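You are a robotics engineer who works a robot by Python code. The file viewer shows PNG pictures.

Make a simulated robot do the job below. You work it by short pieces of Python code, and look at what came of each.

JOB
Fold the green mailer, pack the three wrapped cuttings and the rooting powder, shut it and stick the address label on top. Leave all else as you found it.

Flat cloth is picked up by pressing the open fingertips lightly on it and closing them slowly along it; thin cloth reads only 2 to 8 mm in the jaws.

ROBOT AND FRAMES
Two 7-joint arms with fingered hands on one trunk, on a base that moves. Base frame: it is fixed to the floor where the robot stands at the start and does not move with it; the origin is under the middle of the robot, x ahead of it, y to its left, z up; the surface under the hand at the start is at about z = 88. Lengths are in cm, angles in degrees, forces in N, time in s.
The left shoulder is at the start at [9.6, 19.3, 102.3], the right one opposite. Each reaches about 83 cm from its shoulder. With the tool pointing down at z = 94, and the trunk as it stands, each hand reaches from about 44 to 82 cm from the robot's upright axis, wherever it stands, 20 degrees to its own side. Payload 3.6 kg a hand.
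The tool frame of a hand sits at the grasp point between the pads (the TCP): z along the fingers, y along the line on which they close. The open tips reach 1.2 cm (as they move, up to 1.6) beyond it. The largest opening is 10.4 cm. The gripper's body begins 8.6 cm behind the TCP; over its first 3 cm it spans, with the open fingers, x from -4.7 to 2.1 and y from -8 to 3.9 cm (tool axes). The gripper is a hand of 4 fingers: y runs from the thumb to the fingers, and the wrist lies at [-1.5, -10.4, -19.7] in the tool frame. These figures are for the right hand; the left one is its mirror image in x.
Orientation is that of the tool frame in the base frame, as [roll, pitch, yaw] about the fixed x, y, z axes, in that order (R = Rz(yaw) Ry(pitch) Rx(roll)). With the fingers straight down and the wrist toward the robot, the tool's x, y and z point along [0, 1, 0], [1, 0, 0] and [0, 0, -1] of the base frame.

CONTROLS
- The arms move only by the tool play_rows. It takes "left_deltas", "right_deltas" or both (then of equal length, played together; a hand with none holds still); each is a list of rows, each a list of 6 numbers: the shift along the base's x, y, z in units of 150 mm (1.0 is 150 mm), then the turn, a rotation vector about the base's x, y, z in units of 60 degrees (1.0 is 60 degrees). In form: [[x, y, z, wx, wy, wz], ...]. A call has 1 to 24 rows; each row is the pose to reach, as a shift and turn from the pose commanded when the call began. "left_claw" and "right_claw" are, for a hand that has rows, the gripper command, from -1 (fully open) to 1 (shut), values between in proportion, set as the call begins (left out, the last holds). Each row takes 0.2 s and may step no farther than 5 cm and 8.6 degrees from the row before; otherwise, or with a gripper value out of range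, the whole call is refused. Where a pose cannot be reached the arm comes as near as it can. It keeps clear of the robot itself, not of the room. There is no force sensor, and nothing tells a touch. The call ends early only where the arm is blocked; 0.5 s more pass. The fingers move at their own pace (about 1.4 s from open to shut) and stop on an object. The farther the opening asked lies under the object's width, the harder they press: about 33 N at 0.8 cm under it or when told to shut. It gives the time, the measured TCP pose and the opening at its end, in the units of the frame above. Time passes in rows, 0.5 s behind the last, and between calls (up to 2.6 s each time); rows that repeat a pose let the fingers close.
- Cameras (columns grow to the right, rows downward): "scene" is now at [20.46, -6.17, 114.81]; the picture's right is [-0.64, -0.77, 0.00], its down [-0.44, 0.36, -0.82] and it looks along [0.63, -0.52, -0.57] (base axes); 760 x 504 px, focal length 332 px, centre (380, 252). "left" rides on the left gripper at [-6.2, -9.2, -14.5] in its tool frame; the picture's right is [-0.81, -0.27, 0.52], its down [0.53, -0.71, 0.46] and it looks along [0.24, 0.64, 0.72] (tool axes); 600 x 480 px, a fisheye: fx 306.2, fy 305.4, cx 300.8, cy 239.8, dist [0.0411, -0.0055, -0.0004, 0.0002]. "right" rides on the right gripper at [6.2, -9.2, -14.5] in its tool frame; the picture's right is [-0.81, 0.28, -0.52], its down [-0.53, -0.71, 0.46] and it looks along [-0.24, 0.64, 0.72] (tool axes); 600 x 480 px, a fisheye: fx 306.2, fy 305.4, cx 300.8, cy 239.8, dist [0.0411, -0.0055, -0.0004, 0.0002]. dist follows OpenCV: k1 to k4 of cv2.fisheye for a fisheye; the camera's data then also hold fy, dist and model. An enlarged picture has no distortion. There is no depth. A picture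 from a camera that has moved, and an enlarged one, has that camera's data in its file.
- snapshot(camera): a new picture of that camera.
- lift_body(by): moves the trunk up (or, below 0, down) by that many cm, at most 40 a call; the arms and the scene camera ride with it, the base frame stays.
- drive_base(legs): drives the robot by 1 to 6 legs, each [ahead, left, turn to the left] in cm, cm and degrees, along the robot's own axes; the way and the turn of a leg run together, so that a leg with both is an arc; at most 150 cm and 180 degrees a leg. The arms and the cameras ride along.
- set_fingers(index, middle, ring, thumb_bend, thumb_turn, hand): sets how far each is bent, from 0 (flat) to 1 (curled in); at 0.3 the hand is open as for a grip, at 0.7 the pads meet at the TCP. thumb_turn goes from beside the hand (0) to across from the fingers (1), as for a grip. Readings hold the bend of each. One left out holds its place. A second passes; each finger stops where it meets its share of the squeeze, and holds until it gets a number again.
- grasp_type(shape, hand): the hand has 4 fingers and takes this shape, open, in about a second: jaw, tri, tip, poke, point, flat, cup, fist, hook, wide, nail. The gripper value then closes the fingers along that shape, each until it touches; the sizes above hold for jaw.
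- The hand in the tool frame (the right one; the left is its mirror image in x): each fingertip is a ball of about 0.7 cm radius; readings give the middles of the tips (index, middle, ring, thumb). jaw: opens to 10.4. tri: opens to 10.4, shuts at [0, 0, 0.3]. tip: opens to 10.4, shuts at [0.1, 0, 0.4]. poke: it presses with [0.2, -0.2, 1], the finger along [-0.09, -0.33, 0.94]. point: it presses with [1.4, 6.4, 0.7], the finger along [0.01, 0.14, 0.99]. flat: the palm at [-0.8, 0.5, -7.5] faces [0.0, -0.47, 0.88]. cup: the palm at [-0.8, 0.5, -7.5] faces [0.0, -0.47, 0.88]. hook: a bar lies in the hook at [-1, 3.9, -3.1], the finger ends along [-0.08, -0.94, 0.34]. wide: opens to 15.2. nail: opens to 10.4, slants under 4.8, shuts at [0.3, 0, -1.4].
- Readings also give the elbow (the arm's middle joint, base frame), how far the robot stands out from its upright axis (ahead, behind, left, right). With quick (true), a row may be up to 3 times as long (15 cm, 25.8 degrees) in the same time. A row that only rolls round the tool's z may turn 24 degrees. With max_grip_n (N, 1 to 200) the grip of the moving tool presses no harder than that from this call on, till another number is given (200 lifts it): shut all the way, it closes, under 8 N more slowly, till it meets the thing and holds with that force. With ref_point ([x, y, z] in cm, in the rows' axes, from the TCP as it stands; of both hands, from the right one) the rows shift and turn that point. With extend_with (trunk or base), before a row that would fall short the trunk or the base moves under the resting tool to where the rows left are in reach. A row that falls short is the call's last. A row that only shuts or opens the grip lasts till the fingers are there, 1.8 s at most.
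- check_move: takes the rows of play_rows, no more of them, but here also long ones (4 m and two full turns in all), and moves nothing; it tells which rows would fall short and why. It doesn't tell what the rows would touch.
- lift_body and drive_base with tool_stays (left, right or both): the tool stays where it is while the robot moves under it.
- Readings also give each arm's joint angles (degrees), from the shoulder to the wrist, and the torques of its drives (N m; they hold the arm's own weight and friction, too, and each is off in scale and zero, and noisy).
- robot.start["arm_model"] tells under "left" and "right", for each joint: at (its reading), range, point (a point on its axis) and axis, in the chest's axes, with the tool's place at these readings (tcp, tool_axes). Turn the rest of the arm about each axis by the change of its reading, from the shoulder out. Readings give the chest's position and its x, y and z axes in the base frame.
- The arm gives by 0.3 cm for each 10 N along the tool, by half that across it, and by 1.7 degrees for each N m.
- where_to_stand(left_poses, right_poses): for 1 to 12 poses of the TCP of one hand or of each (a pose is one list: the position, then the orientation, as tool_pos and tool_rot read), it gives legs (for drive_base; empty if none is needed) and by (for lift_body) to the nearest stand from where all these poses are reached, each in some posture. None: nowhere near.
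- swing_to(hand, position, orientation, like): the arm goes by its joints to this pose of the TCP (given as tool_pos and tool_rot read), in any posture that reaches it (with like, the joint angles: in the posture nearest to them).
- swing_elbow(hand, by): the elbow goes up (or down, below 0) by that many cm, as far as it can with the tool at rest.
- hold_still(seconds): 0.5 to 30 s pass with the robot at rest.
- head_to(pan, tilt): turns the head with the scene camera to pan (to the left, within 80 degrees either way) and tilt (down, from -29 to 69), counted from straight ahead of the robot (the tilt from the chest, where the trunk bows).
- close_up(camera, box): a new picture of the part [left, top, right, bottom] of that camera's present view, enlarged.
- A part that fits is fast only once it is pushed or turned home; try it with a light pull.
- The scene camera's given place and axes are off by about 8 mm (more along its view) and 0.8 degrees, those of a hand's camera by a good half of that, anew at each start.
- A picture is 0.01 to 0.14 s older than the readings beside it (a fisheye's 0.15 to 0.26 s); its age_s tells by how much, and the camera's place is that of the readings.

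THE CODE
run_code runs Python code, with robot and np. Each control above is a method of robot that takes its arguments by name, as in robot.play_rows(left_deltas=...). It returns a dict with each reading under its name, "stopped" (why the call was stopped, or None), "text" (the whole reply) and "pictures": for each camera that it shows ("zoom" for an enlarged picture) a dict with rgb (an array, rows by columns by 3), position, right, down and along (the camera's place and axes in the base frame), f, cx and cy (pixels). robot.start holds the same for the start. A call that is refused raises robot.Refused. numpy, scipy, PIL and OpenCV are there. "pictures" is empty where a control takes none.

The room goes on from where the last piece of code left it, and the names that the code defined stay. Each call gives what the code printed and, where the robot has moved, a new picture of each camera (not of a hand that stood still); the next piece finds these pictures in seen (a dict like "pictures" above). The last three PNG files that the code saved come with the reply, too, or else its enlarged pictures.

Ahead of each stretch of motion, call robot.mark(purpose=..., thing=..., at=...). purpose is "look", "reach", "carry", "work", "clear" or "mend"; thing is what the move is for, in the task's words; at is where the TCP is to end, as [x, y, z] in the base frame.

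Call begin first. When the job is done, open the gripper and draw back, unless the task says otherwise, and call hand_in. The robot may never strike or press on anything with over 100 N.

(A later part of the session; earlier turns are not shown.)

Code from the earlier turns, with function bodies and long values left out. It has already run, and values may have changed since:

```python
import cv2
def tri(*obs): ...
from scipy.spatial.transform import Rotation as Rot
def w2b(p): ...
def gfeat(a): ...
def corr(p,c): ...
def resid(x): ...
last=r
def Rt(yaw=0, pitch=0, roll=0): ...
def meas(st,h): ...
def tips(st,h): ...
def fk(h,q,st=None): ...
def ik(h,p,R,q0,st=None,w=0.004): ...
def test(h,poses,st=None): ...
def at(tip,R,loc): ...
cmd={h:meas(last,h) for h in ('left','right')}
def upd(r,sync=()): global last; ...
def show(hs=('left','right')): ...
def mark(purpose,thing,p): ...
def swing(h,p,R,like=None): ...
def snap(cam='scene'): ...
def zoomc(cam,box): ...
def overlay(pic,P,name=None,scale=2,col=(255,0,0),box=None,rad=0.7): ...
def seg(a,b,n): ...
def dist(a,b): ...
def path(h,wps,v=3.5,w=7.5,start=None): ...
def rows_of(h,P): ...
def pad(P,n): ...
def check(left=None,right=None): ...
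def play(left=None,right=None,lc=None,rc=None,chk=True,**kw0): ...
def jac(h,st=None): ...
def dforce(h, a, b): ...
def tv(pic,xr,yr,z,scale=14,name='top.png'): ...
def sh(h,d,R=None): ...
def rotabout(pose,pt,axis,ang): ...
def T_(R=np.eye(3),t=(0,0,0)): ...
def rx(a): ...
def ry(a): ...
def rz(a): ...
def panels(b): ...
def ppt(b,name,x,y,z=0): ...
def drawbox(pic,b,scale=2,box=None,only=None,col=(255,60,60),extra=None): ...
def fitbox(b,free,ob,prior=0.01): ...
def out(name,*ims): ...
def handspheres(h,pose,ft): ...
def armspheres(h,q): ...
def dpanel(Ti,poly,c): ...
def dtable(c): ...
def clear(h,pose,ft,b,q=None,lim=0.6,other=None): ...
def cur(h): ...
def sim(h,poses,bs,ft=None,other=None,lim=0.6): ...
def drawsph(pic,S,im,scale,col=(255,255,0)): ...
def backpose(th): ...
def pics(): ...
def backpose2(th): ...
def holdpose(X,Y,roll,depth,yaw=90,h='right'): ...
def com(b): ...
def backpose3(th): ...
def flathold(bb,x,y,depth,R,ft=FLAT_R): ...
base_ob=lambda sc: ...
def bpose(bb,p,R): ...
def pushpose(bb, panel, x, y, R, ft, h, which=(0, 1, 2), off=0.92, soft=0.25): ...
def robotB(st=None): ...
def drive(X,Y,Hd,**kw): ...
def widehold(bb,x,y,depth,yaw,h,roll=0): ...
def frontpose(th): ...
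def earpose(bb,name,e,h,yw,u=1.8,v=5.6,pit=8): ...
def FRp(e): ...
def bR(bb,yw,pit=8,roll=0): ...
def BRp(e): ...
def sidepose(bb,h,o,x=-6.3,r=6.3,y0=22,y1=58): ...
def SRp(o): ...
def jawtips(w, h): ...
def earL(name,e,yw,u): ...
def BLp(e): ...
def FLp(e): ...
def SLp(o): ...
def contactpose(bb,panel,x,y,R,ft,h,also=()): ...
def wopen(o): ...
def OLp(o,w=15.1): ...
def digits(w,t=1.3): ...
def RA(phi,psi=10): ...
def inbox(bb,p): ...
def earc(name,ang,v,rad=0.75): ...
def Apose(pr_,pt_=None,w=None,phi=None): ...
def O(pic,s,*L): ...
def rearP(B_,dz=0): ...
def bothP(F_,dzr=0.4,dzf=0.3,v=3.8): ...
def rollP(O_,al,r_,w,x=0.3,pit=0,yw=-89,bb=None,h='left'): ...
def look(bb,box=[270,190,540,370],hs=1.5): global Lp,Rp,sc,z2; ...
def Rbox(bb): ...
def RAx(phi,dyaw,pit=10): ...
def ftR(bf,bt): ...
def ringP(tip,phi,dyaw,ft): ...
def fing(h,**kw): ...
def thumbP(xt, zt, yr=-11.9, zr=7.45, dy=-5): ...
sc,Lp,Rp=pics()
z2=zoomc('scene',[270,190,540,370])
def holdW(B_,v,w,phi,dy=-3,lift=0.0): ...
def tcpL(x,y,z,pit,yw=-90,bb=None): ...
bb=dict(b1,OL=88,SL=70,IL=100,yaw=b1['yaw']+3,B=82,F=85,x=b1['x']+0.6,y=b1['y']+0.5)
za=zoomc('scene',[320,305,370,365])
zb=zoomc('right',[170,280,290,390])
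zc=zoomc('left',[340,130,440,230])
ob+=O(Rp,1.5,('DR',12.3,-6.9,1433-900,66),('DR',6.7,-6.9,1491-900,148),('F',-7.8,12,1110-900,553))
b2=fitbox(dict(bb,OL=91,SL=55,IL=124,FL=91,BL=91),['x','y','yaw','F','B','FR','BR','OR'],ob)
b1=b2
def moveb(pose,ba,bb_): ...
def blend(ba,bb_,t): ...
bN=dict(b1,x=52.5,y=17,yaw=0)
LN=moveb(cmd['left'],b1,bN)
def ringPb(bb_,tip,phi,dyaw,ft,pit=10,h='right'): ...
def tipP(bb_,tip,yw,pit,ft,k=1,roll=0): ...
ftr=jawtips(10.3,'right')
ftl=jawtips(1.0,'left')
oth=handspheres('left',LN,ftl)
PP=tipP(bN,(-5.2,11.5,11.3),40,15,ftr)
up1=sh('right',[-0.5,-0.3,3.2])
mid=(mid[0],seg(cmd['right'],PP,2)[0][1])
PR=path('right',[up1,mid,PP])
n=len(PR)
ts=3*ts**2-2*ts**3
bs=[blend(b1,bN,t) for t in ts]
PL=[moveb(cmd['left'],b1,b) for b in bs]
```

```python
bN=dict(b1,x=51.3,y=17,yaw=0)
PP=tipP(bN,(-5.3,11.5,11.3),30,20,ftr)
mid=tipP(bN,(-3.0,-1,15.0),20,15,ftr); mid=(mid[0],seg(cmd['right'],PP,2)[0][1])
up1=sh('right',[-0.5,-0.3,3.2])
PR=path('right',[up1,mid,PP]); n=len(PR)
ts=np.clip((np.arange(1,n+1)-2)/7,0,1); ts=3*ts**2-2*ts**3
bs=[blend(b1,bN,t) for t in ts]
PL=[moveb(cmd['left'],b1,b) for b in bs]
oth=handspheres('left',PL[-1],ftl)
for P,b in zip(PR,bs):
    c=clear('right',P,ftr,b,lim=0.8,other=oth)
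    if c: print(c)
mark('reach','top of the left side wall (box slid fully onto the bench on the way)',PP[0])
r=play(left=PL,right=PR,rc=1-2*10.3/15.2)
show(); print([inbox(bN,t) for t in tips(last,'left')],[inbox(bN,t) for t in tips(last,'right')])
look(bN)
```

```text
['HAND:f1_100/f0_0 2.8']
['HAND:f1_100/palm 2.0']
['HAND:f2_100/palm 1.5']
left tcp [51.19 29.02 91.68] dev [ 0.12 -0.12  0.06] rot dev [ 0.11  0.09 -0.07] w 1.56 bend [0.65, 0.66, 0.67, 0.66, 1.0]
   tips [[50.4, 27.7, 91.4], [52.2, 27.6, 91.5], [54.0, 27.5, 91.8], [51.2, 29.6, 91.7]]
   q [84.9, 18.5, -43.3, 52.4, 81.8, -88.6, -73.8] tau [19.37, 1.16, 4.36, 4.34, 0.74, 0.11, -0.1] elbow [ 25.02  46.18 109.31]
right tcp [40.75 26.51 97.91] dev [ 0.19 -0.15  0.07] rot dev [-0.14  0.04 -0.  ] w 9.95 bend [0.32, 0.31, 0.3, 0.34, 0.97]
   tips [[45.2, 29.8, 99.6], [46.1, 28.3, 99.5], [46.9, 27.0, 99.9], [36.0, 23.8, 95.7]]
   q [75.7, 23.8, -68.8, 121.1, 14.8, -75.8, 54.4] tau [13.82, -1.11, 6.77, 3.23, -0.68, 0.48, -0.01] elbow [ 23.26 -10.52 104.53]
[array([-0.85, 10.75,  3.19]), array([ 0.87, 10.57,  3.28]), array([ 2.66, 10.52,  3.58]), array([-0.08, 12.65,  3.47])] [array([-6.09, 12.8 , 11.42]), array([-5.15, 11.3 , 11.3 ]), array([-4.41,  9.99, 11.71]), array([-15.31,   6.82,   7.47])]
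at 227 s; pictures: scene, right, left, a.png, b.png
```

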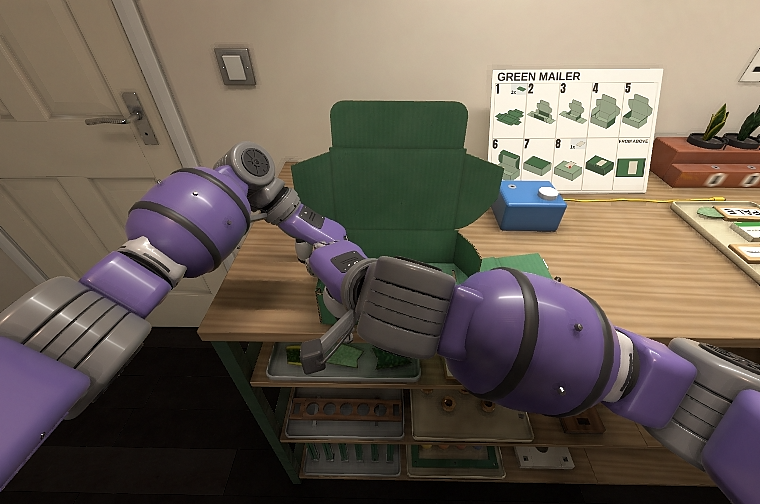

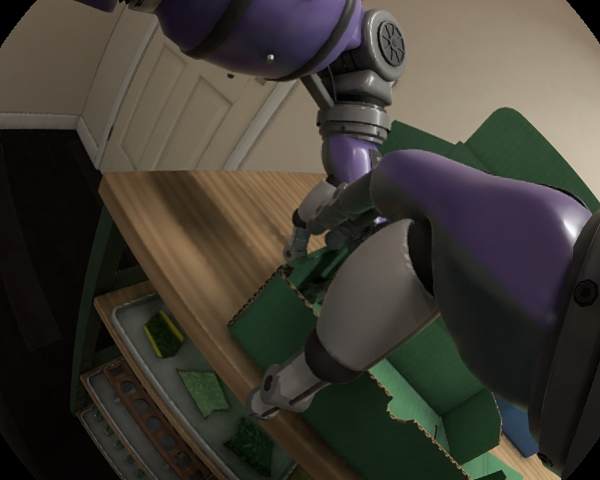

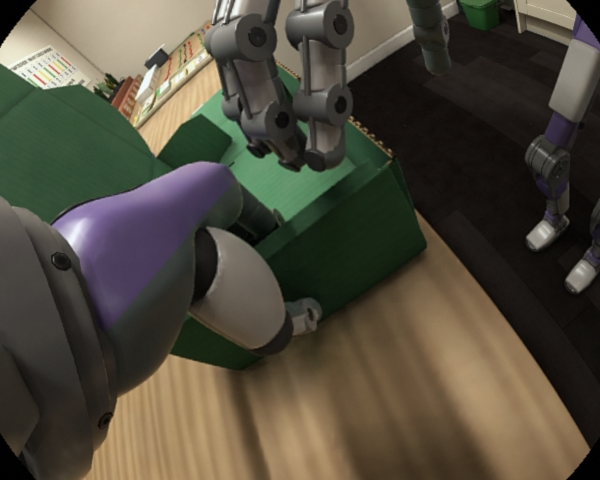

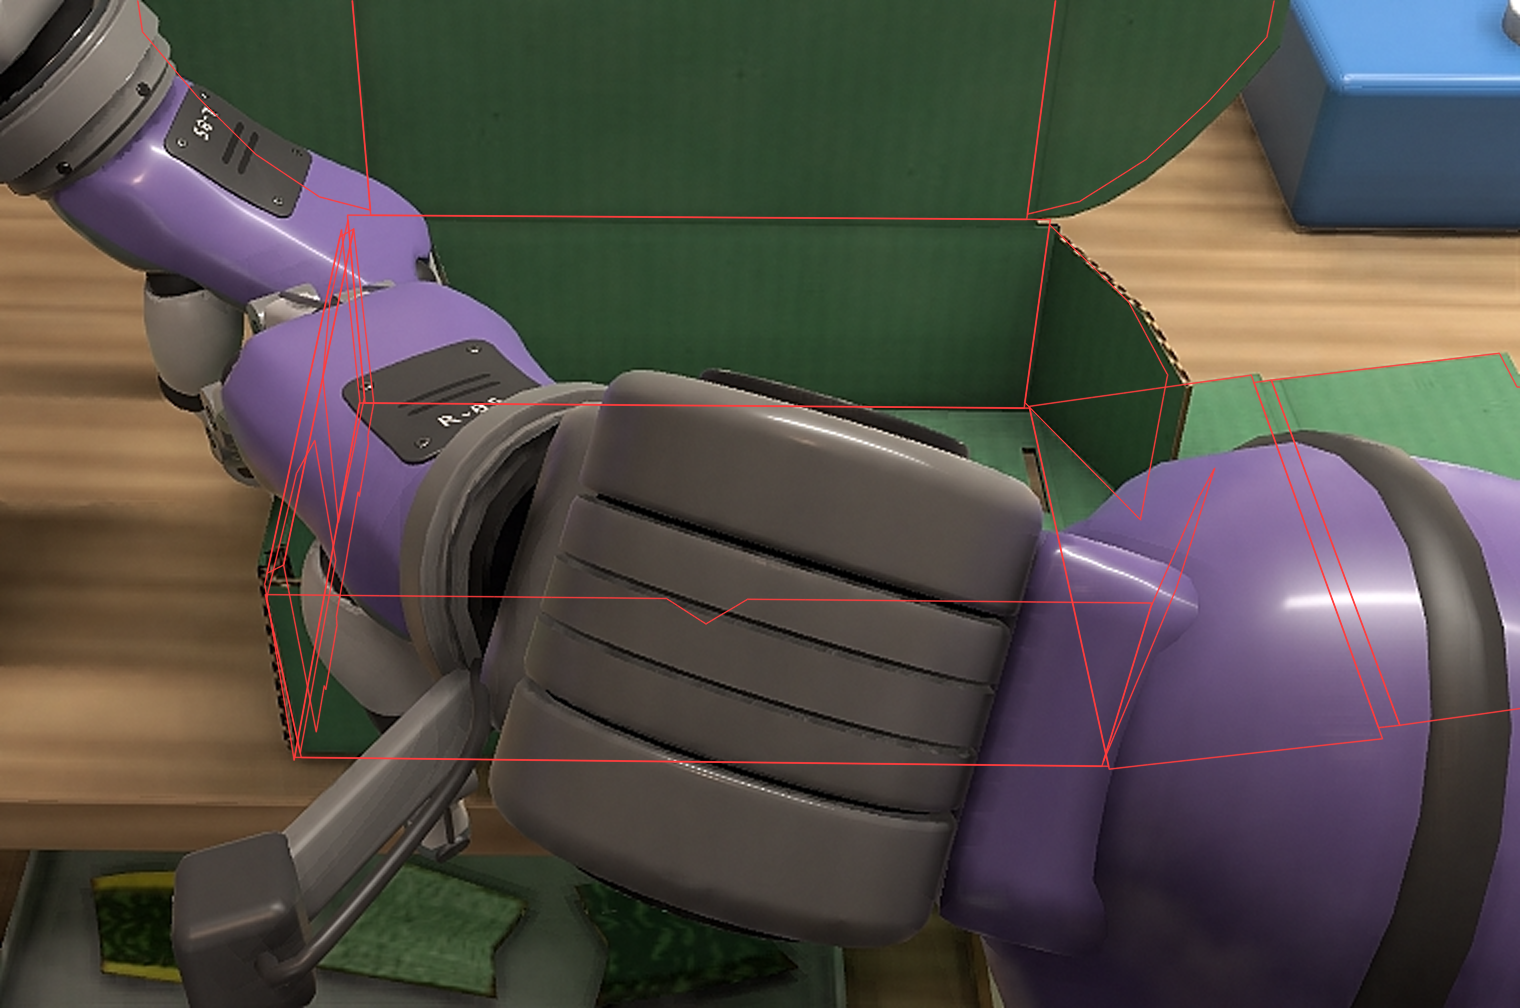

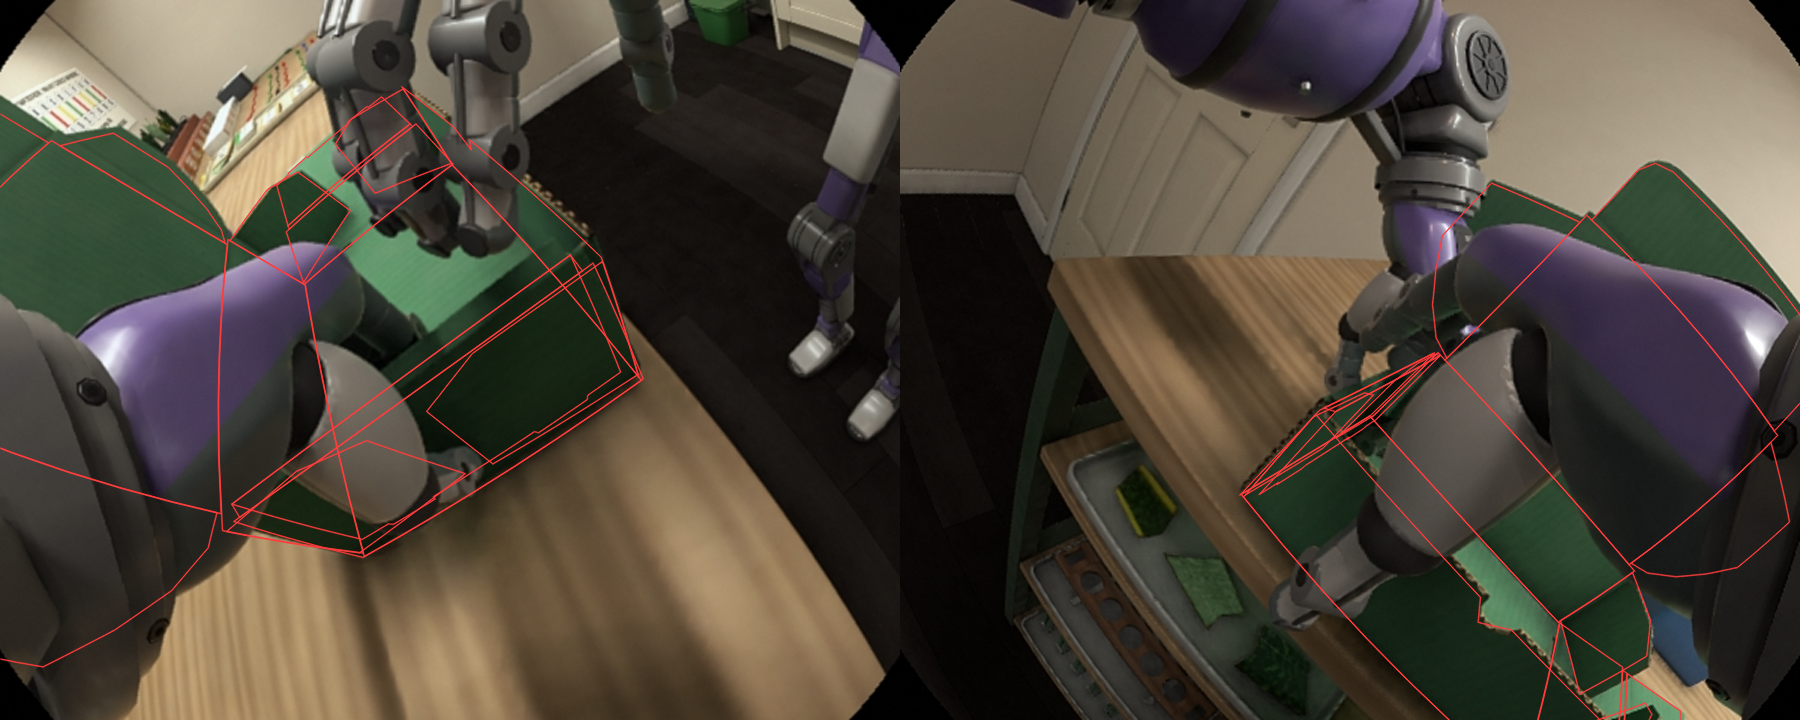

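```python
za=zoomc('scene',[305,275,335,305])
zb=zoomc('right',[265,250,325,310])
zc=zoomc('left',[340,140,420,220])
out('a.png',drawbox(za,bN,1.5))
out('b.png',drawbox(zb,bN,1.5),drawbox(zc,bN,1.5))
```

```text
at 227 s; pictures: a.png, b.png
```

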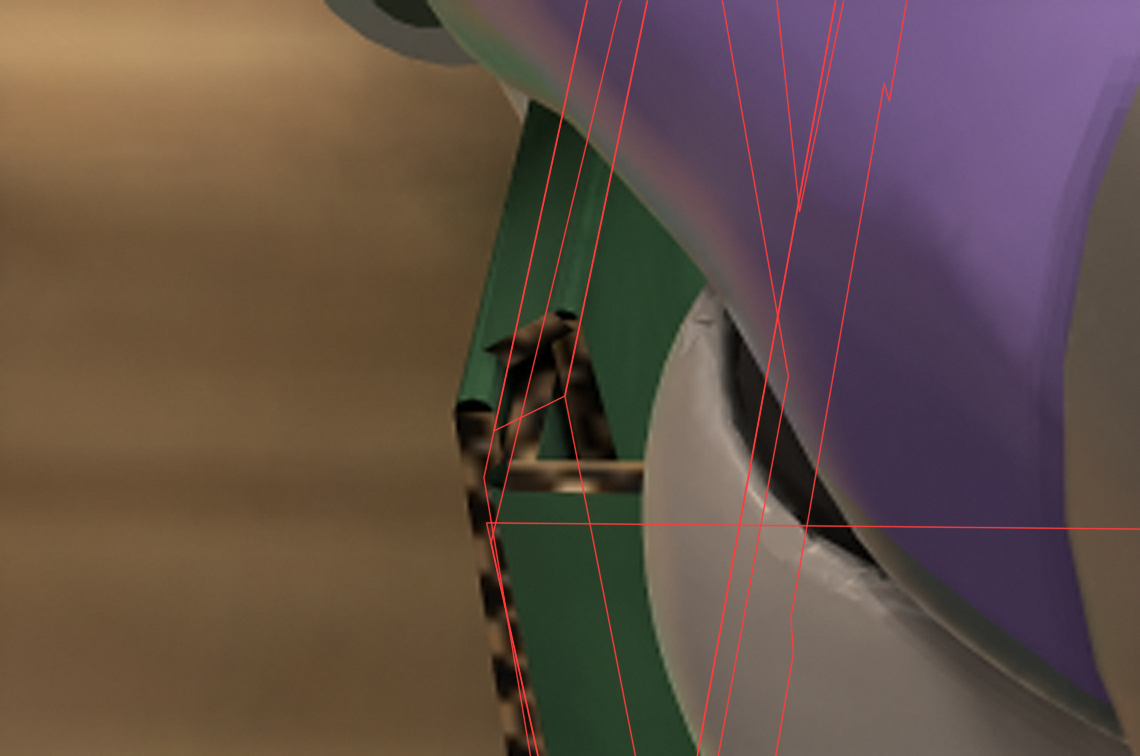

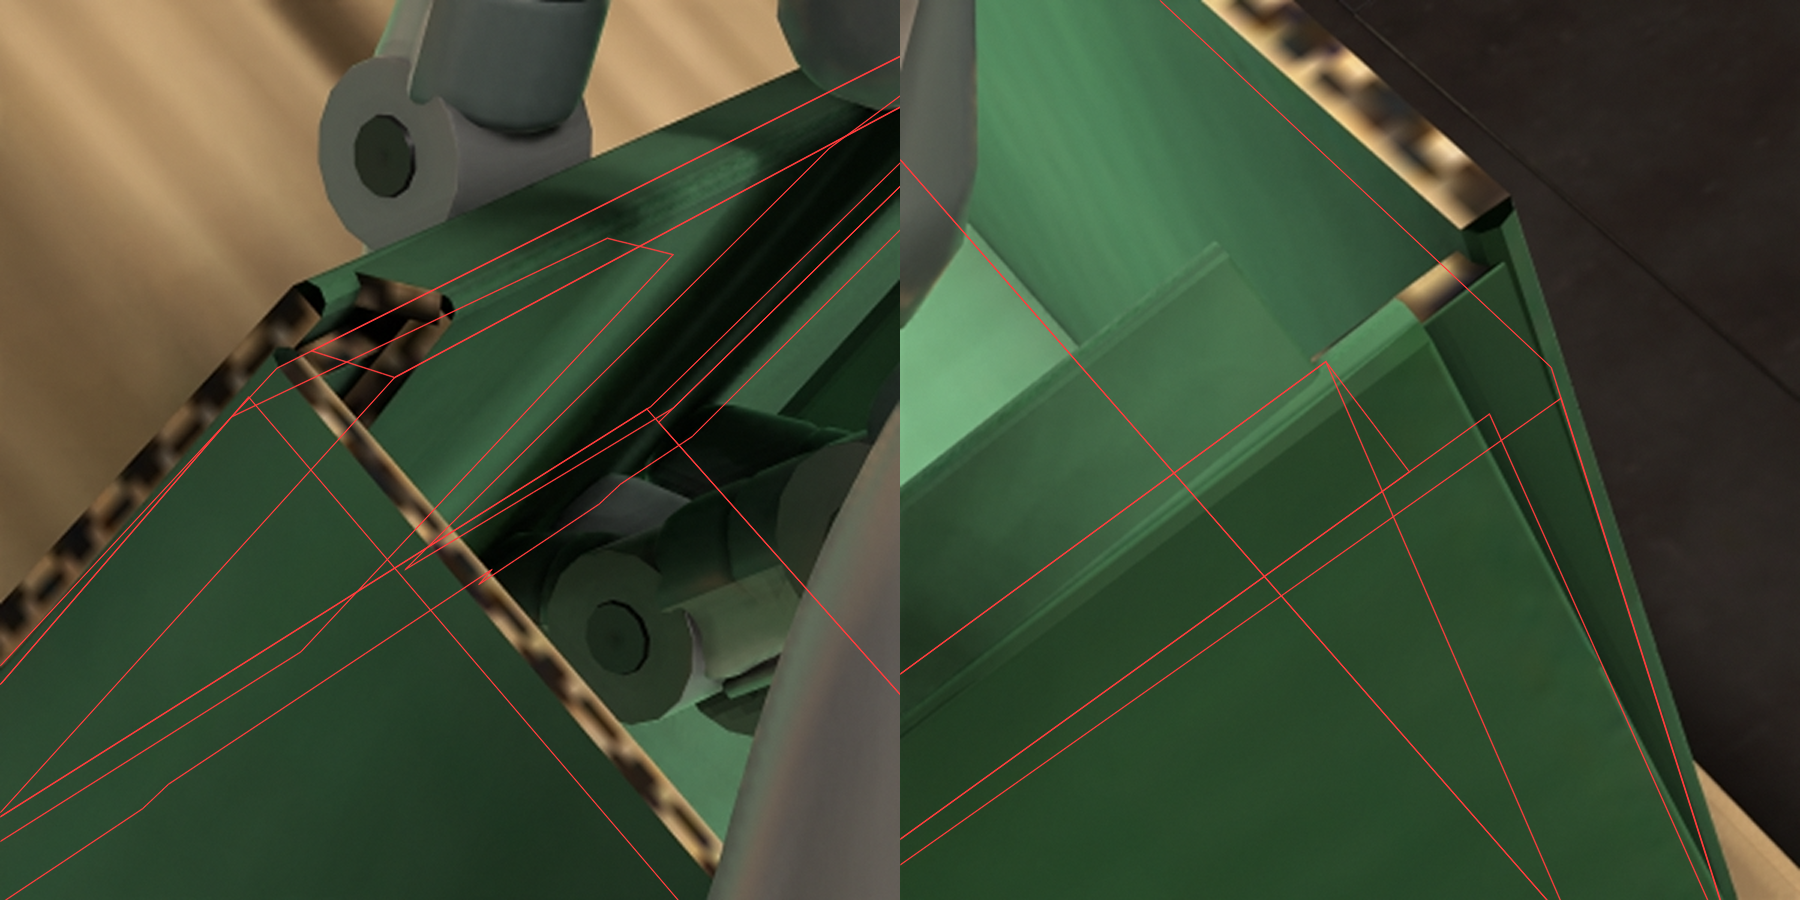

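```python
def T3(bb_,s,*L):
    p,res=tri(*[(pic,u/s,v/s) for pic,u,v in L]); return inbox(bb_,w2b(p)),np.round(res,2)
print('ridge',T3(bN,1.5,(za,567,316),(zb,447,302),(zc,315,245)))
print('outer top',T3(bN,1.5,(za,473,405),(zb,312,290),(zc,510,312)))
print('front top',T3(bN,1.5,(za,503,475),(zb,288,358),(zc,587,215)))
print('ridge(hand cams)',T3(bN,1.5,(zb,447,302),(zc,315,245)))
```

```text
ridge (array([-7.53, 11.51,  8.88]), array([0.05, 0.16, 0.15]))
outer top (array([-7.96, 12.08,  8.5 ]), array([0.04, 0.15, 0.13]))
front top (array([-8.48, 11.81,  8.41]), array([0.02, 0.15, 0.13]))
ridge(hand cams) (array([-7.51, 11.54,  8.91]), array([0.15, 0.15]))
at 227 s; pictures: none, as the robot has not moved
```

```python
G=[tipP(bN,(-5.3,11.62,z_),30,20,ftr) for z_ in (9.9,9.1,8.5,8.0)]
L0=cmd['left']
GL=[(L0[0]+np.array([0,0,dz]),L0[1]) for dz in (-0.1,-0.35,-0.55,-0.7)]
mark('work','top of the left side wall (press down until the tabs click)',G[-1][0])
r=play(left=GL,right=G)
print(r['text'][-400:])
show(); print([inbox(bN,t) for t in tips(last,'left')],[inbox(bN,t) for t in tips(last,'right')])
za=zoomc('scene',[305,275,335,305])
zb=zoomc('right',[245,225,325,305])
zc=zoomc('left',[330,130,430,230])
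out('a.png',drawbox(za,bN,1.5))
out('b.png',drawbox(zb,bN,1.5),drawbox(zc,bN,1.5))
```

```text
oints allow a turn about the tool's z of: [20.0, -120.0]
right joints allow a turn about the tool's z of: [80.0, -230.0]
trunk travel left (down, up): [-44.8, 8.9]
robot x, y, heading: [9.18, 17.22, -49.1]
stands out: [65.9, 26.0, 34.7, 36.2]
chest position: [11.79, 14.52, 122.72]
chest axes: [[0.5987, -0.6956, -0.3971], [0.7579, 0.6524, 0.0], [0.259, -0.3009, 0.9178]]
head pan, tilt: [-0.1, 40.0]
left tcp [50.87 29.19 91.34] dev [-0.19  0.05  0.42] rot dev [ 0.   -0.   -0.17] w 1.49 bend [0.7, 0.68, 0.68, 0.66, 1.0]
   tips [[50.5, 28.1, 91.1], [51.9, 27.9, 91.1], [53.5, 27.8, 91.5], [50.9, 30.0, 91.3]]
   q [84.4, 18.4, -43.3, 52.0, 81.7, -88.2, -74.5] tau [16.45, -0.52, 3.08, 3.98, 0.49, 0.88, -0.14] elbow [ 25.27  46.57 108.74]
right tcp [40.67 26.58 95.  ] dev [ 0.12 -0.19  0.46] rot dev [ 0.36 -0.83 -0.1 ] w 10.05 bend [0.32, 0.29, 0.3, 0.34, 0.97]
   tips [[45.1, 29.8, 96.8], [46.2, 28.4, 96.9], [46.8, 27.0, 97.1], [36.0, 23.9, 92.7]]
   q [72.6, 24.5, -71.2, 119.0, 9.8, -71.2, 55.9] tau [9.7, -0.22, 4.17, 2.3, 0.27, 0.2, 0.03] elbow [ 21.67 -10.88 103.34]
[array([-0.85, 11.07,  2.91]), array([ 0.6 , 10.92,  2.88]), array([ 2.16, 10.78,  3.24]), array([-0.43, 12.97,  3.08])] [array([-6.19, 12.85,  8.6 ]), array([-5.1 , 11.36,  8.63]), array([-4.51, 10.03,  8.9 ]), array([-15.35,   6.92,   4.46])]
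at 229 s; pictures: scene, right, left, a.png, b.png
```

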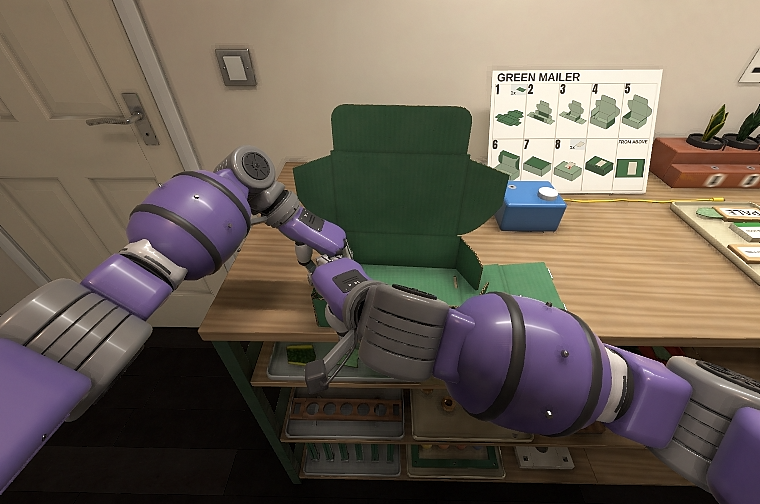

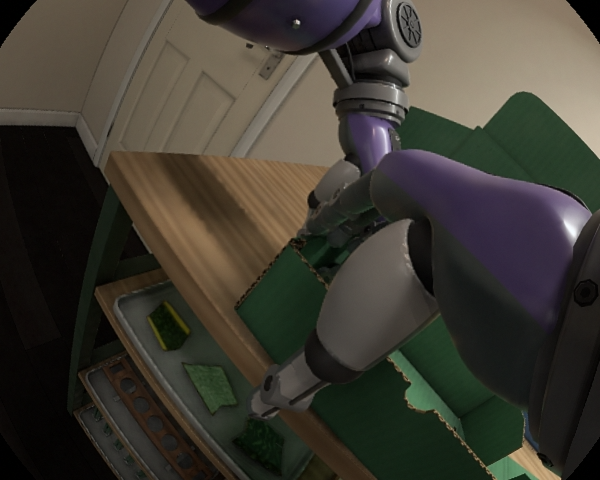

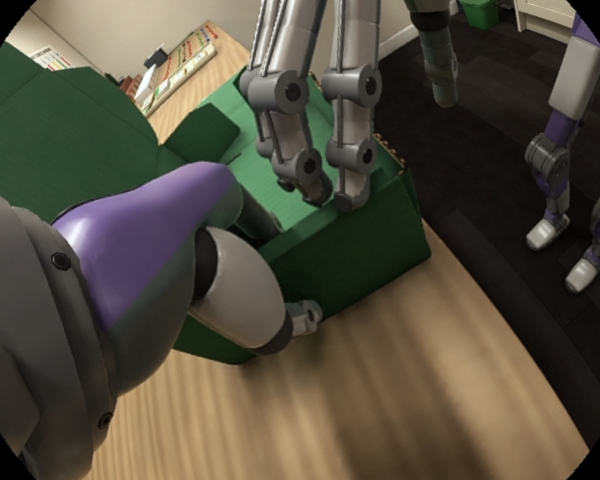

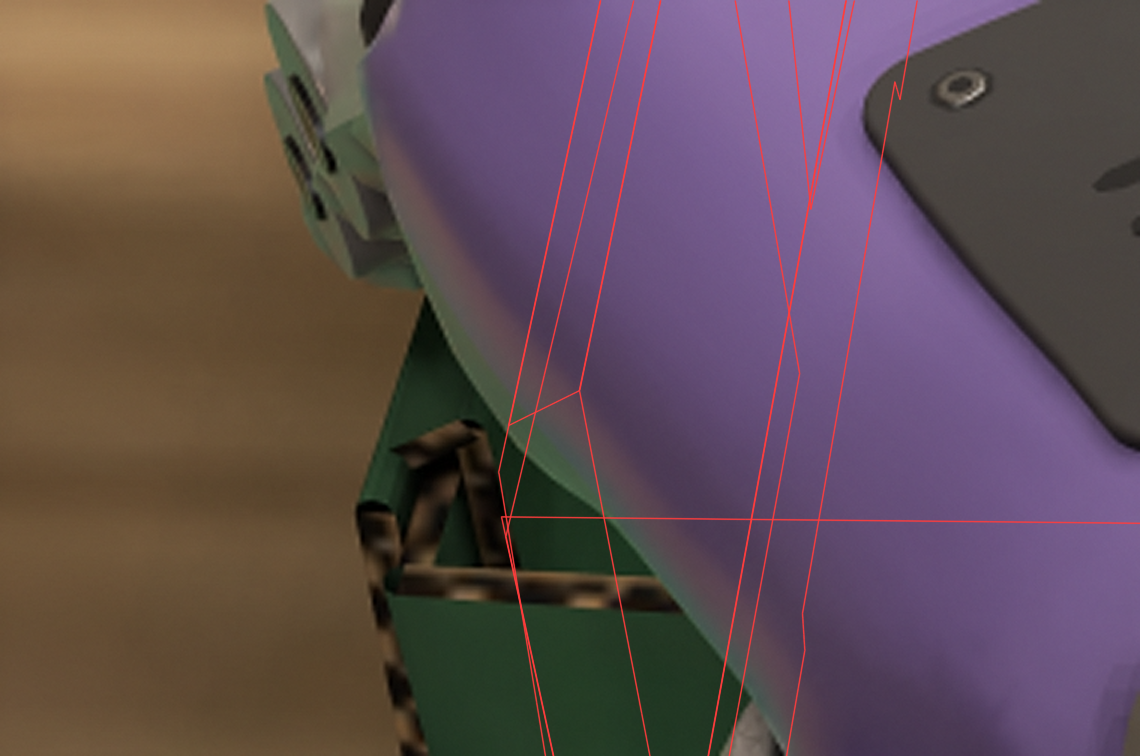

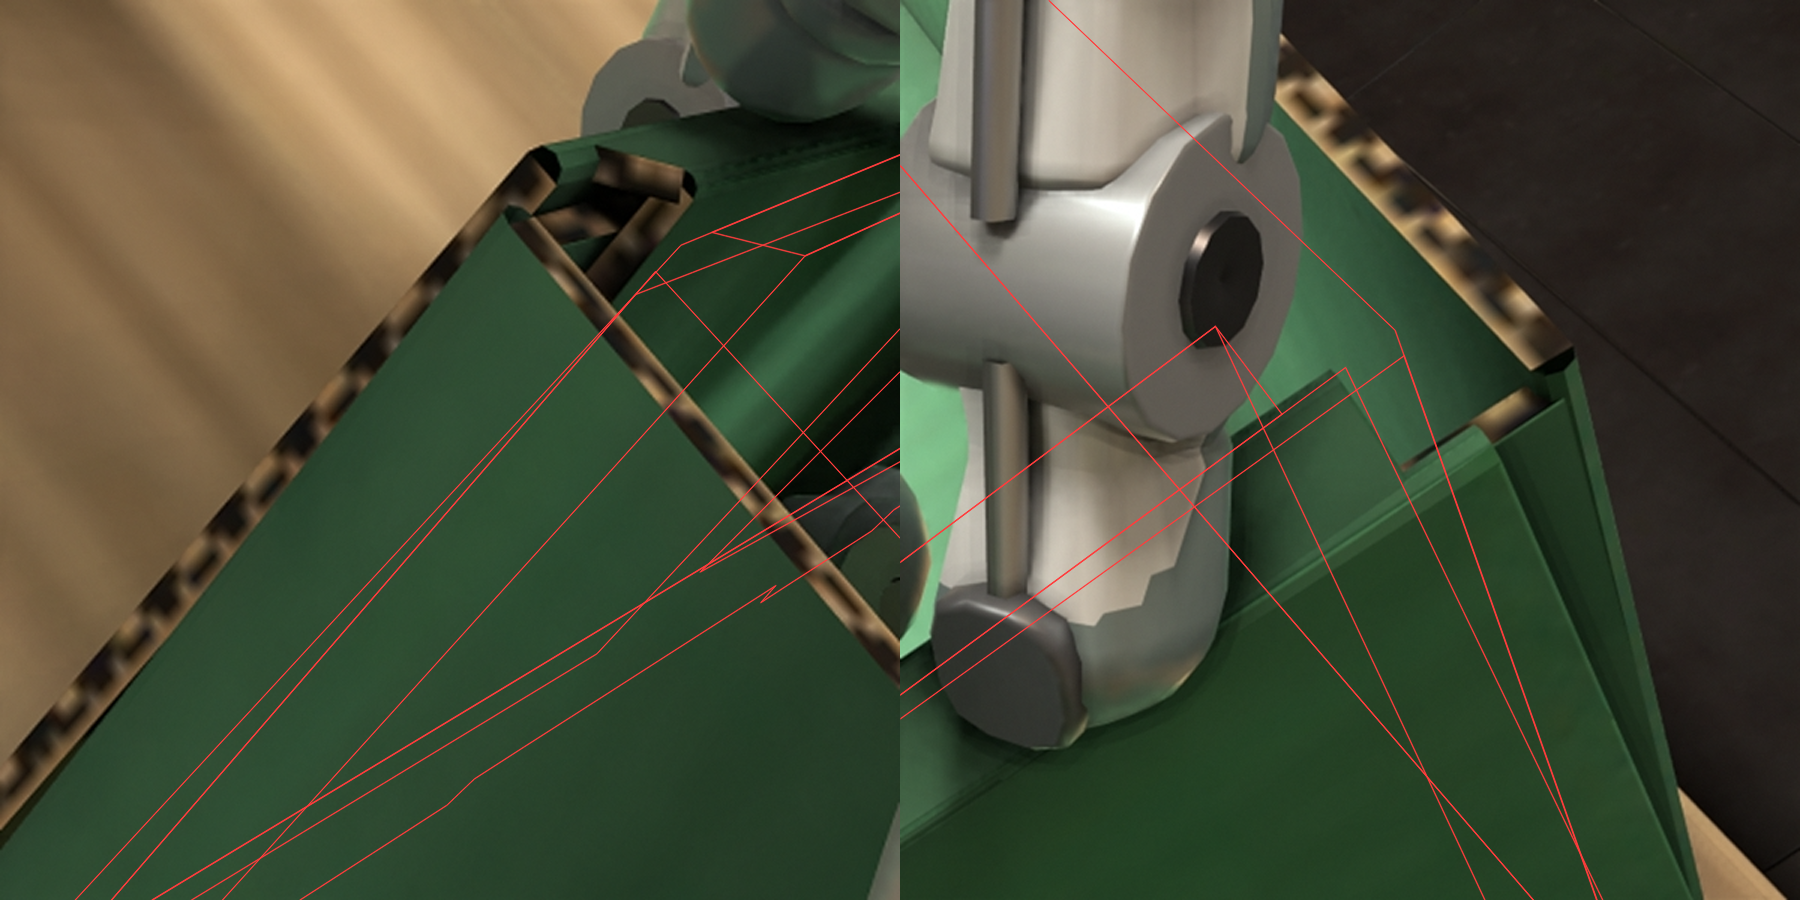

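```python
print('ridge',T3(bN,1.5,(za,470,425),(zb,688,180),(zc,435,372)))
print('outer top',T3(bN,1.5,(za,374,508),(zb,545,155),(zc,580,437)))
print('front top',T3(bN,1.5,(za,398,580),(zb,515,213),(zc,650,352)))
sc,Lp,Rp=pics()
z2=zoomc('scene',[290,190,570,350])
out('a.png',drawbox(z2,bN,2)); out('b.png',drawbox(Lp,bN,1.5),drawbox(Rp,bN,1.5))
```

```text
ridge (array([-7.87, 12.28,  8.11]), array([0.05, 0.03, 0.02]))
outer top (array([-8.24, 12.9 ,  7.73]), array([0.06, 0.05, 0.02]))
front top (array([-8.8 , 12.65,  7.66]), array([0.07, 0.06, 0.01]))
at 229 s; pictures: a.png, b.png
```

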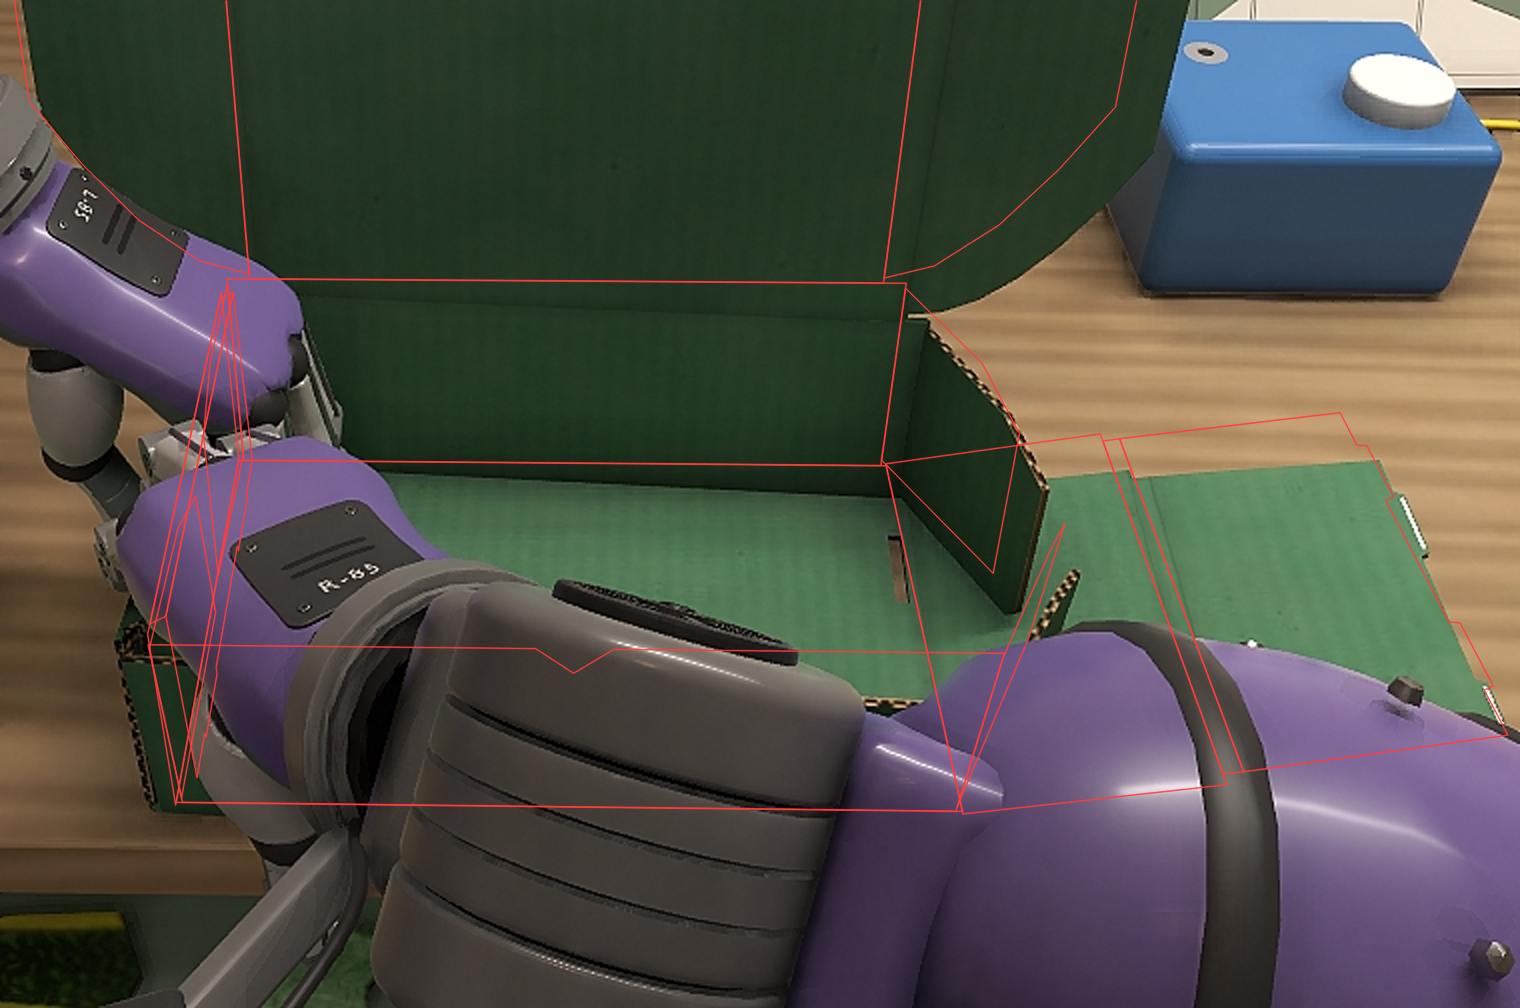

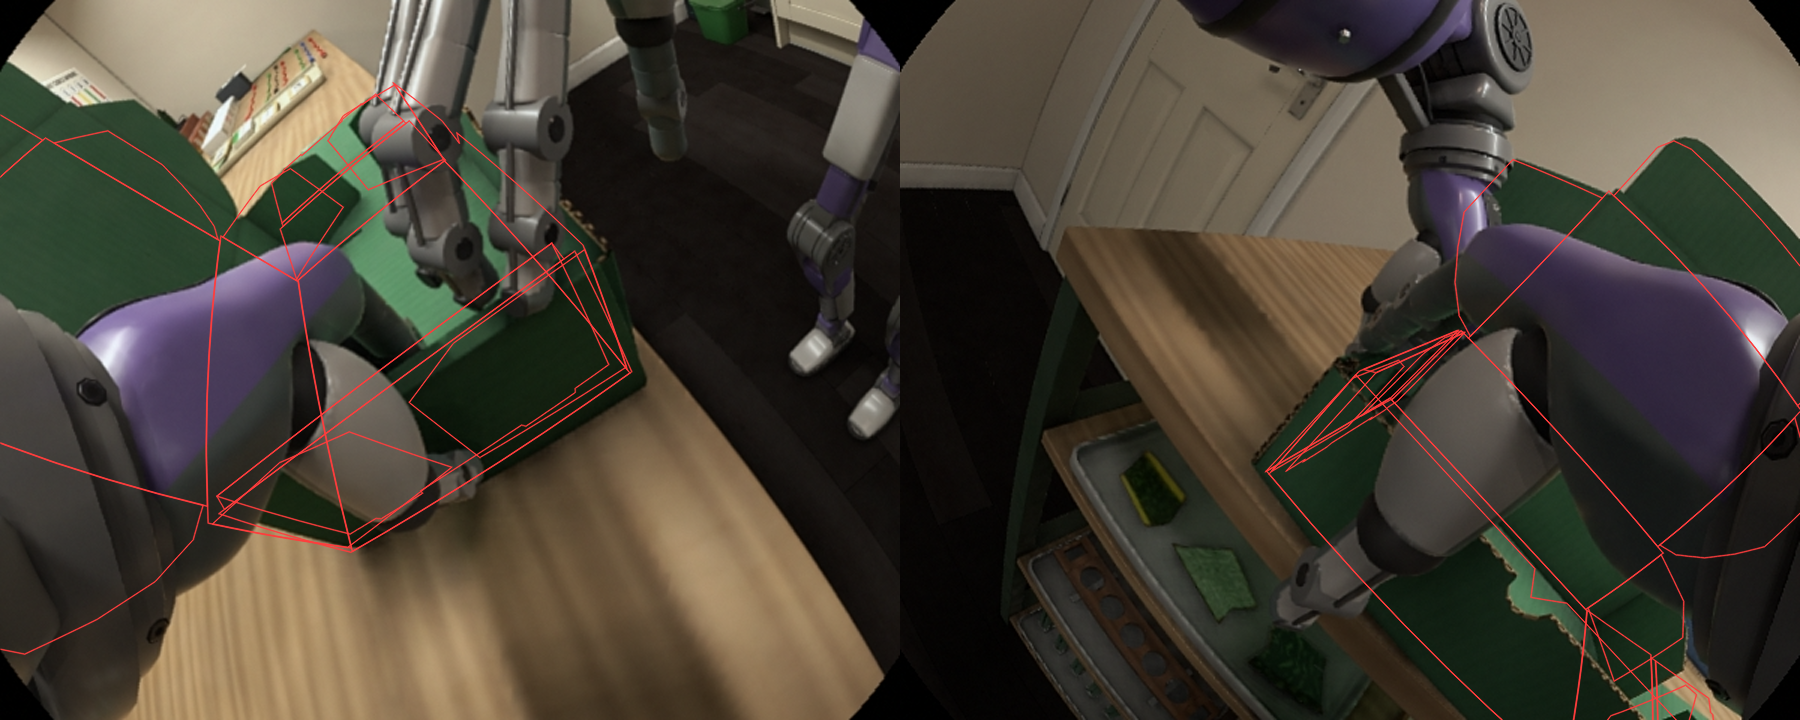

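```python
off=np.array(tips(last,'right')[0])-(meas(last,'right')[0]+meas(last,'right')[1]@ftr[0])
print('index offset',off)
G=[tipP(bN,(x_,y_,z_),30,20,ftr,k=0) for x_,y_,z_ in ((-6.15,12.85,9.4),(-5.8,12.3,9.5),(-5.8,12.28,8.8),(-5.8,12.25,8.15),(-5.8,12.22,7.6))]
print([inbox(bN,G[-1][0]+G[-1][1]@t) for t in ftr], clear('right',G[-1],ftr,bN,lim=0.0,other=handspheres('left',cmd['left'],ftl)))
r=play(right=G)
show(); print([inbox(bN,t) for t in tips(last,'left')],[inbox(bN,t) for t in tips(last,'right')])
za=zoomc('scene',[300,275,335,310])
zb=zoomc('right',[255,205,335,285])
zc=zoomc('left',[330,130,430,230])
out('a.png',drawbox(za,bN,1.5))
out('b.png',drawbox(zb,bN,1.5),drawbox(zc,bN,1.5))
```

```text
index offset [-0.11 -0.04  0.03]
[array([-5.8 , 12.22,  7.6 ]), array([-4.93, 10.74,  7.57]), array([-4.23,  9.26,  7.95]), array([-15.1 ,   6.21,   3.66])] ['FL:f0_100 -0.7out', 'OL:f0_100 -0.7out', 'SL:f0_100 -0.4in', 'IL:f1_100 -0.1out', 'HAND:f2_75/f0_0 1.4']
left tcp [50.87 29.19 91.15] dev [-0.19  0.05  0.23] rot dev [-0.09  0.11  0.03] w 1.48 bend [0.7, 0.68, 0.68, 0.66, 1.0]
   tips [[50.5, 28.1, 90.9], [51.9, 28.0, 90.9], [53.5, 27.8, 91.3], [50.9, 30.0, 91.2]]
   q [84.5, 18.3, -43.3, 51.8, 81.7, -88.1, -74.6] tau [17.11, 0.0, 3.01, 4.08, 0.47, 0.24, -0.13] elbow [ 25.02  46.   108.99]
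right tcp [40.91 25.94 94.63] dev [-0.01  0.05  0.51] rot dev [ 0.49 -0.64  0.2 ] w 10.53 bend [0.27, 0.31, 0.3, 0.34, 0.97]
   tips [[45.7, 29.4, 96.8], [46.3, 27.8, 96.3], [47.0, 26.4, 96.7], [36.2, 23.3, 92.3]]
   q [71.8, 25.9, -70.4, 118.9, 10.3, -69.4, 54.9] tau [9.7, 1.22, 4.46, 1.79, 0.05, -0.32, -0.02] elbow [ 21.41 -11.47 102.96]
[array([-0.84, 11.07,  2.72]), array([ 0.56, 11.02,  2.7 ]), array([ 2.16, 10.79,  3.05]), array([-0.4 , 12.96,  2.95])] [array([-5.59, 12.43,  8.56]), array([-5.  , 10.82,  8.05]), array([-4.26,  9.42,  8.51]), array([-15.1 ,   6.26,   4.1 ])]
at 230 s; pictures: scene, right, a.png, b.png
```

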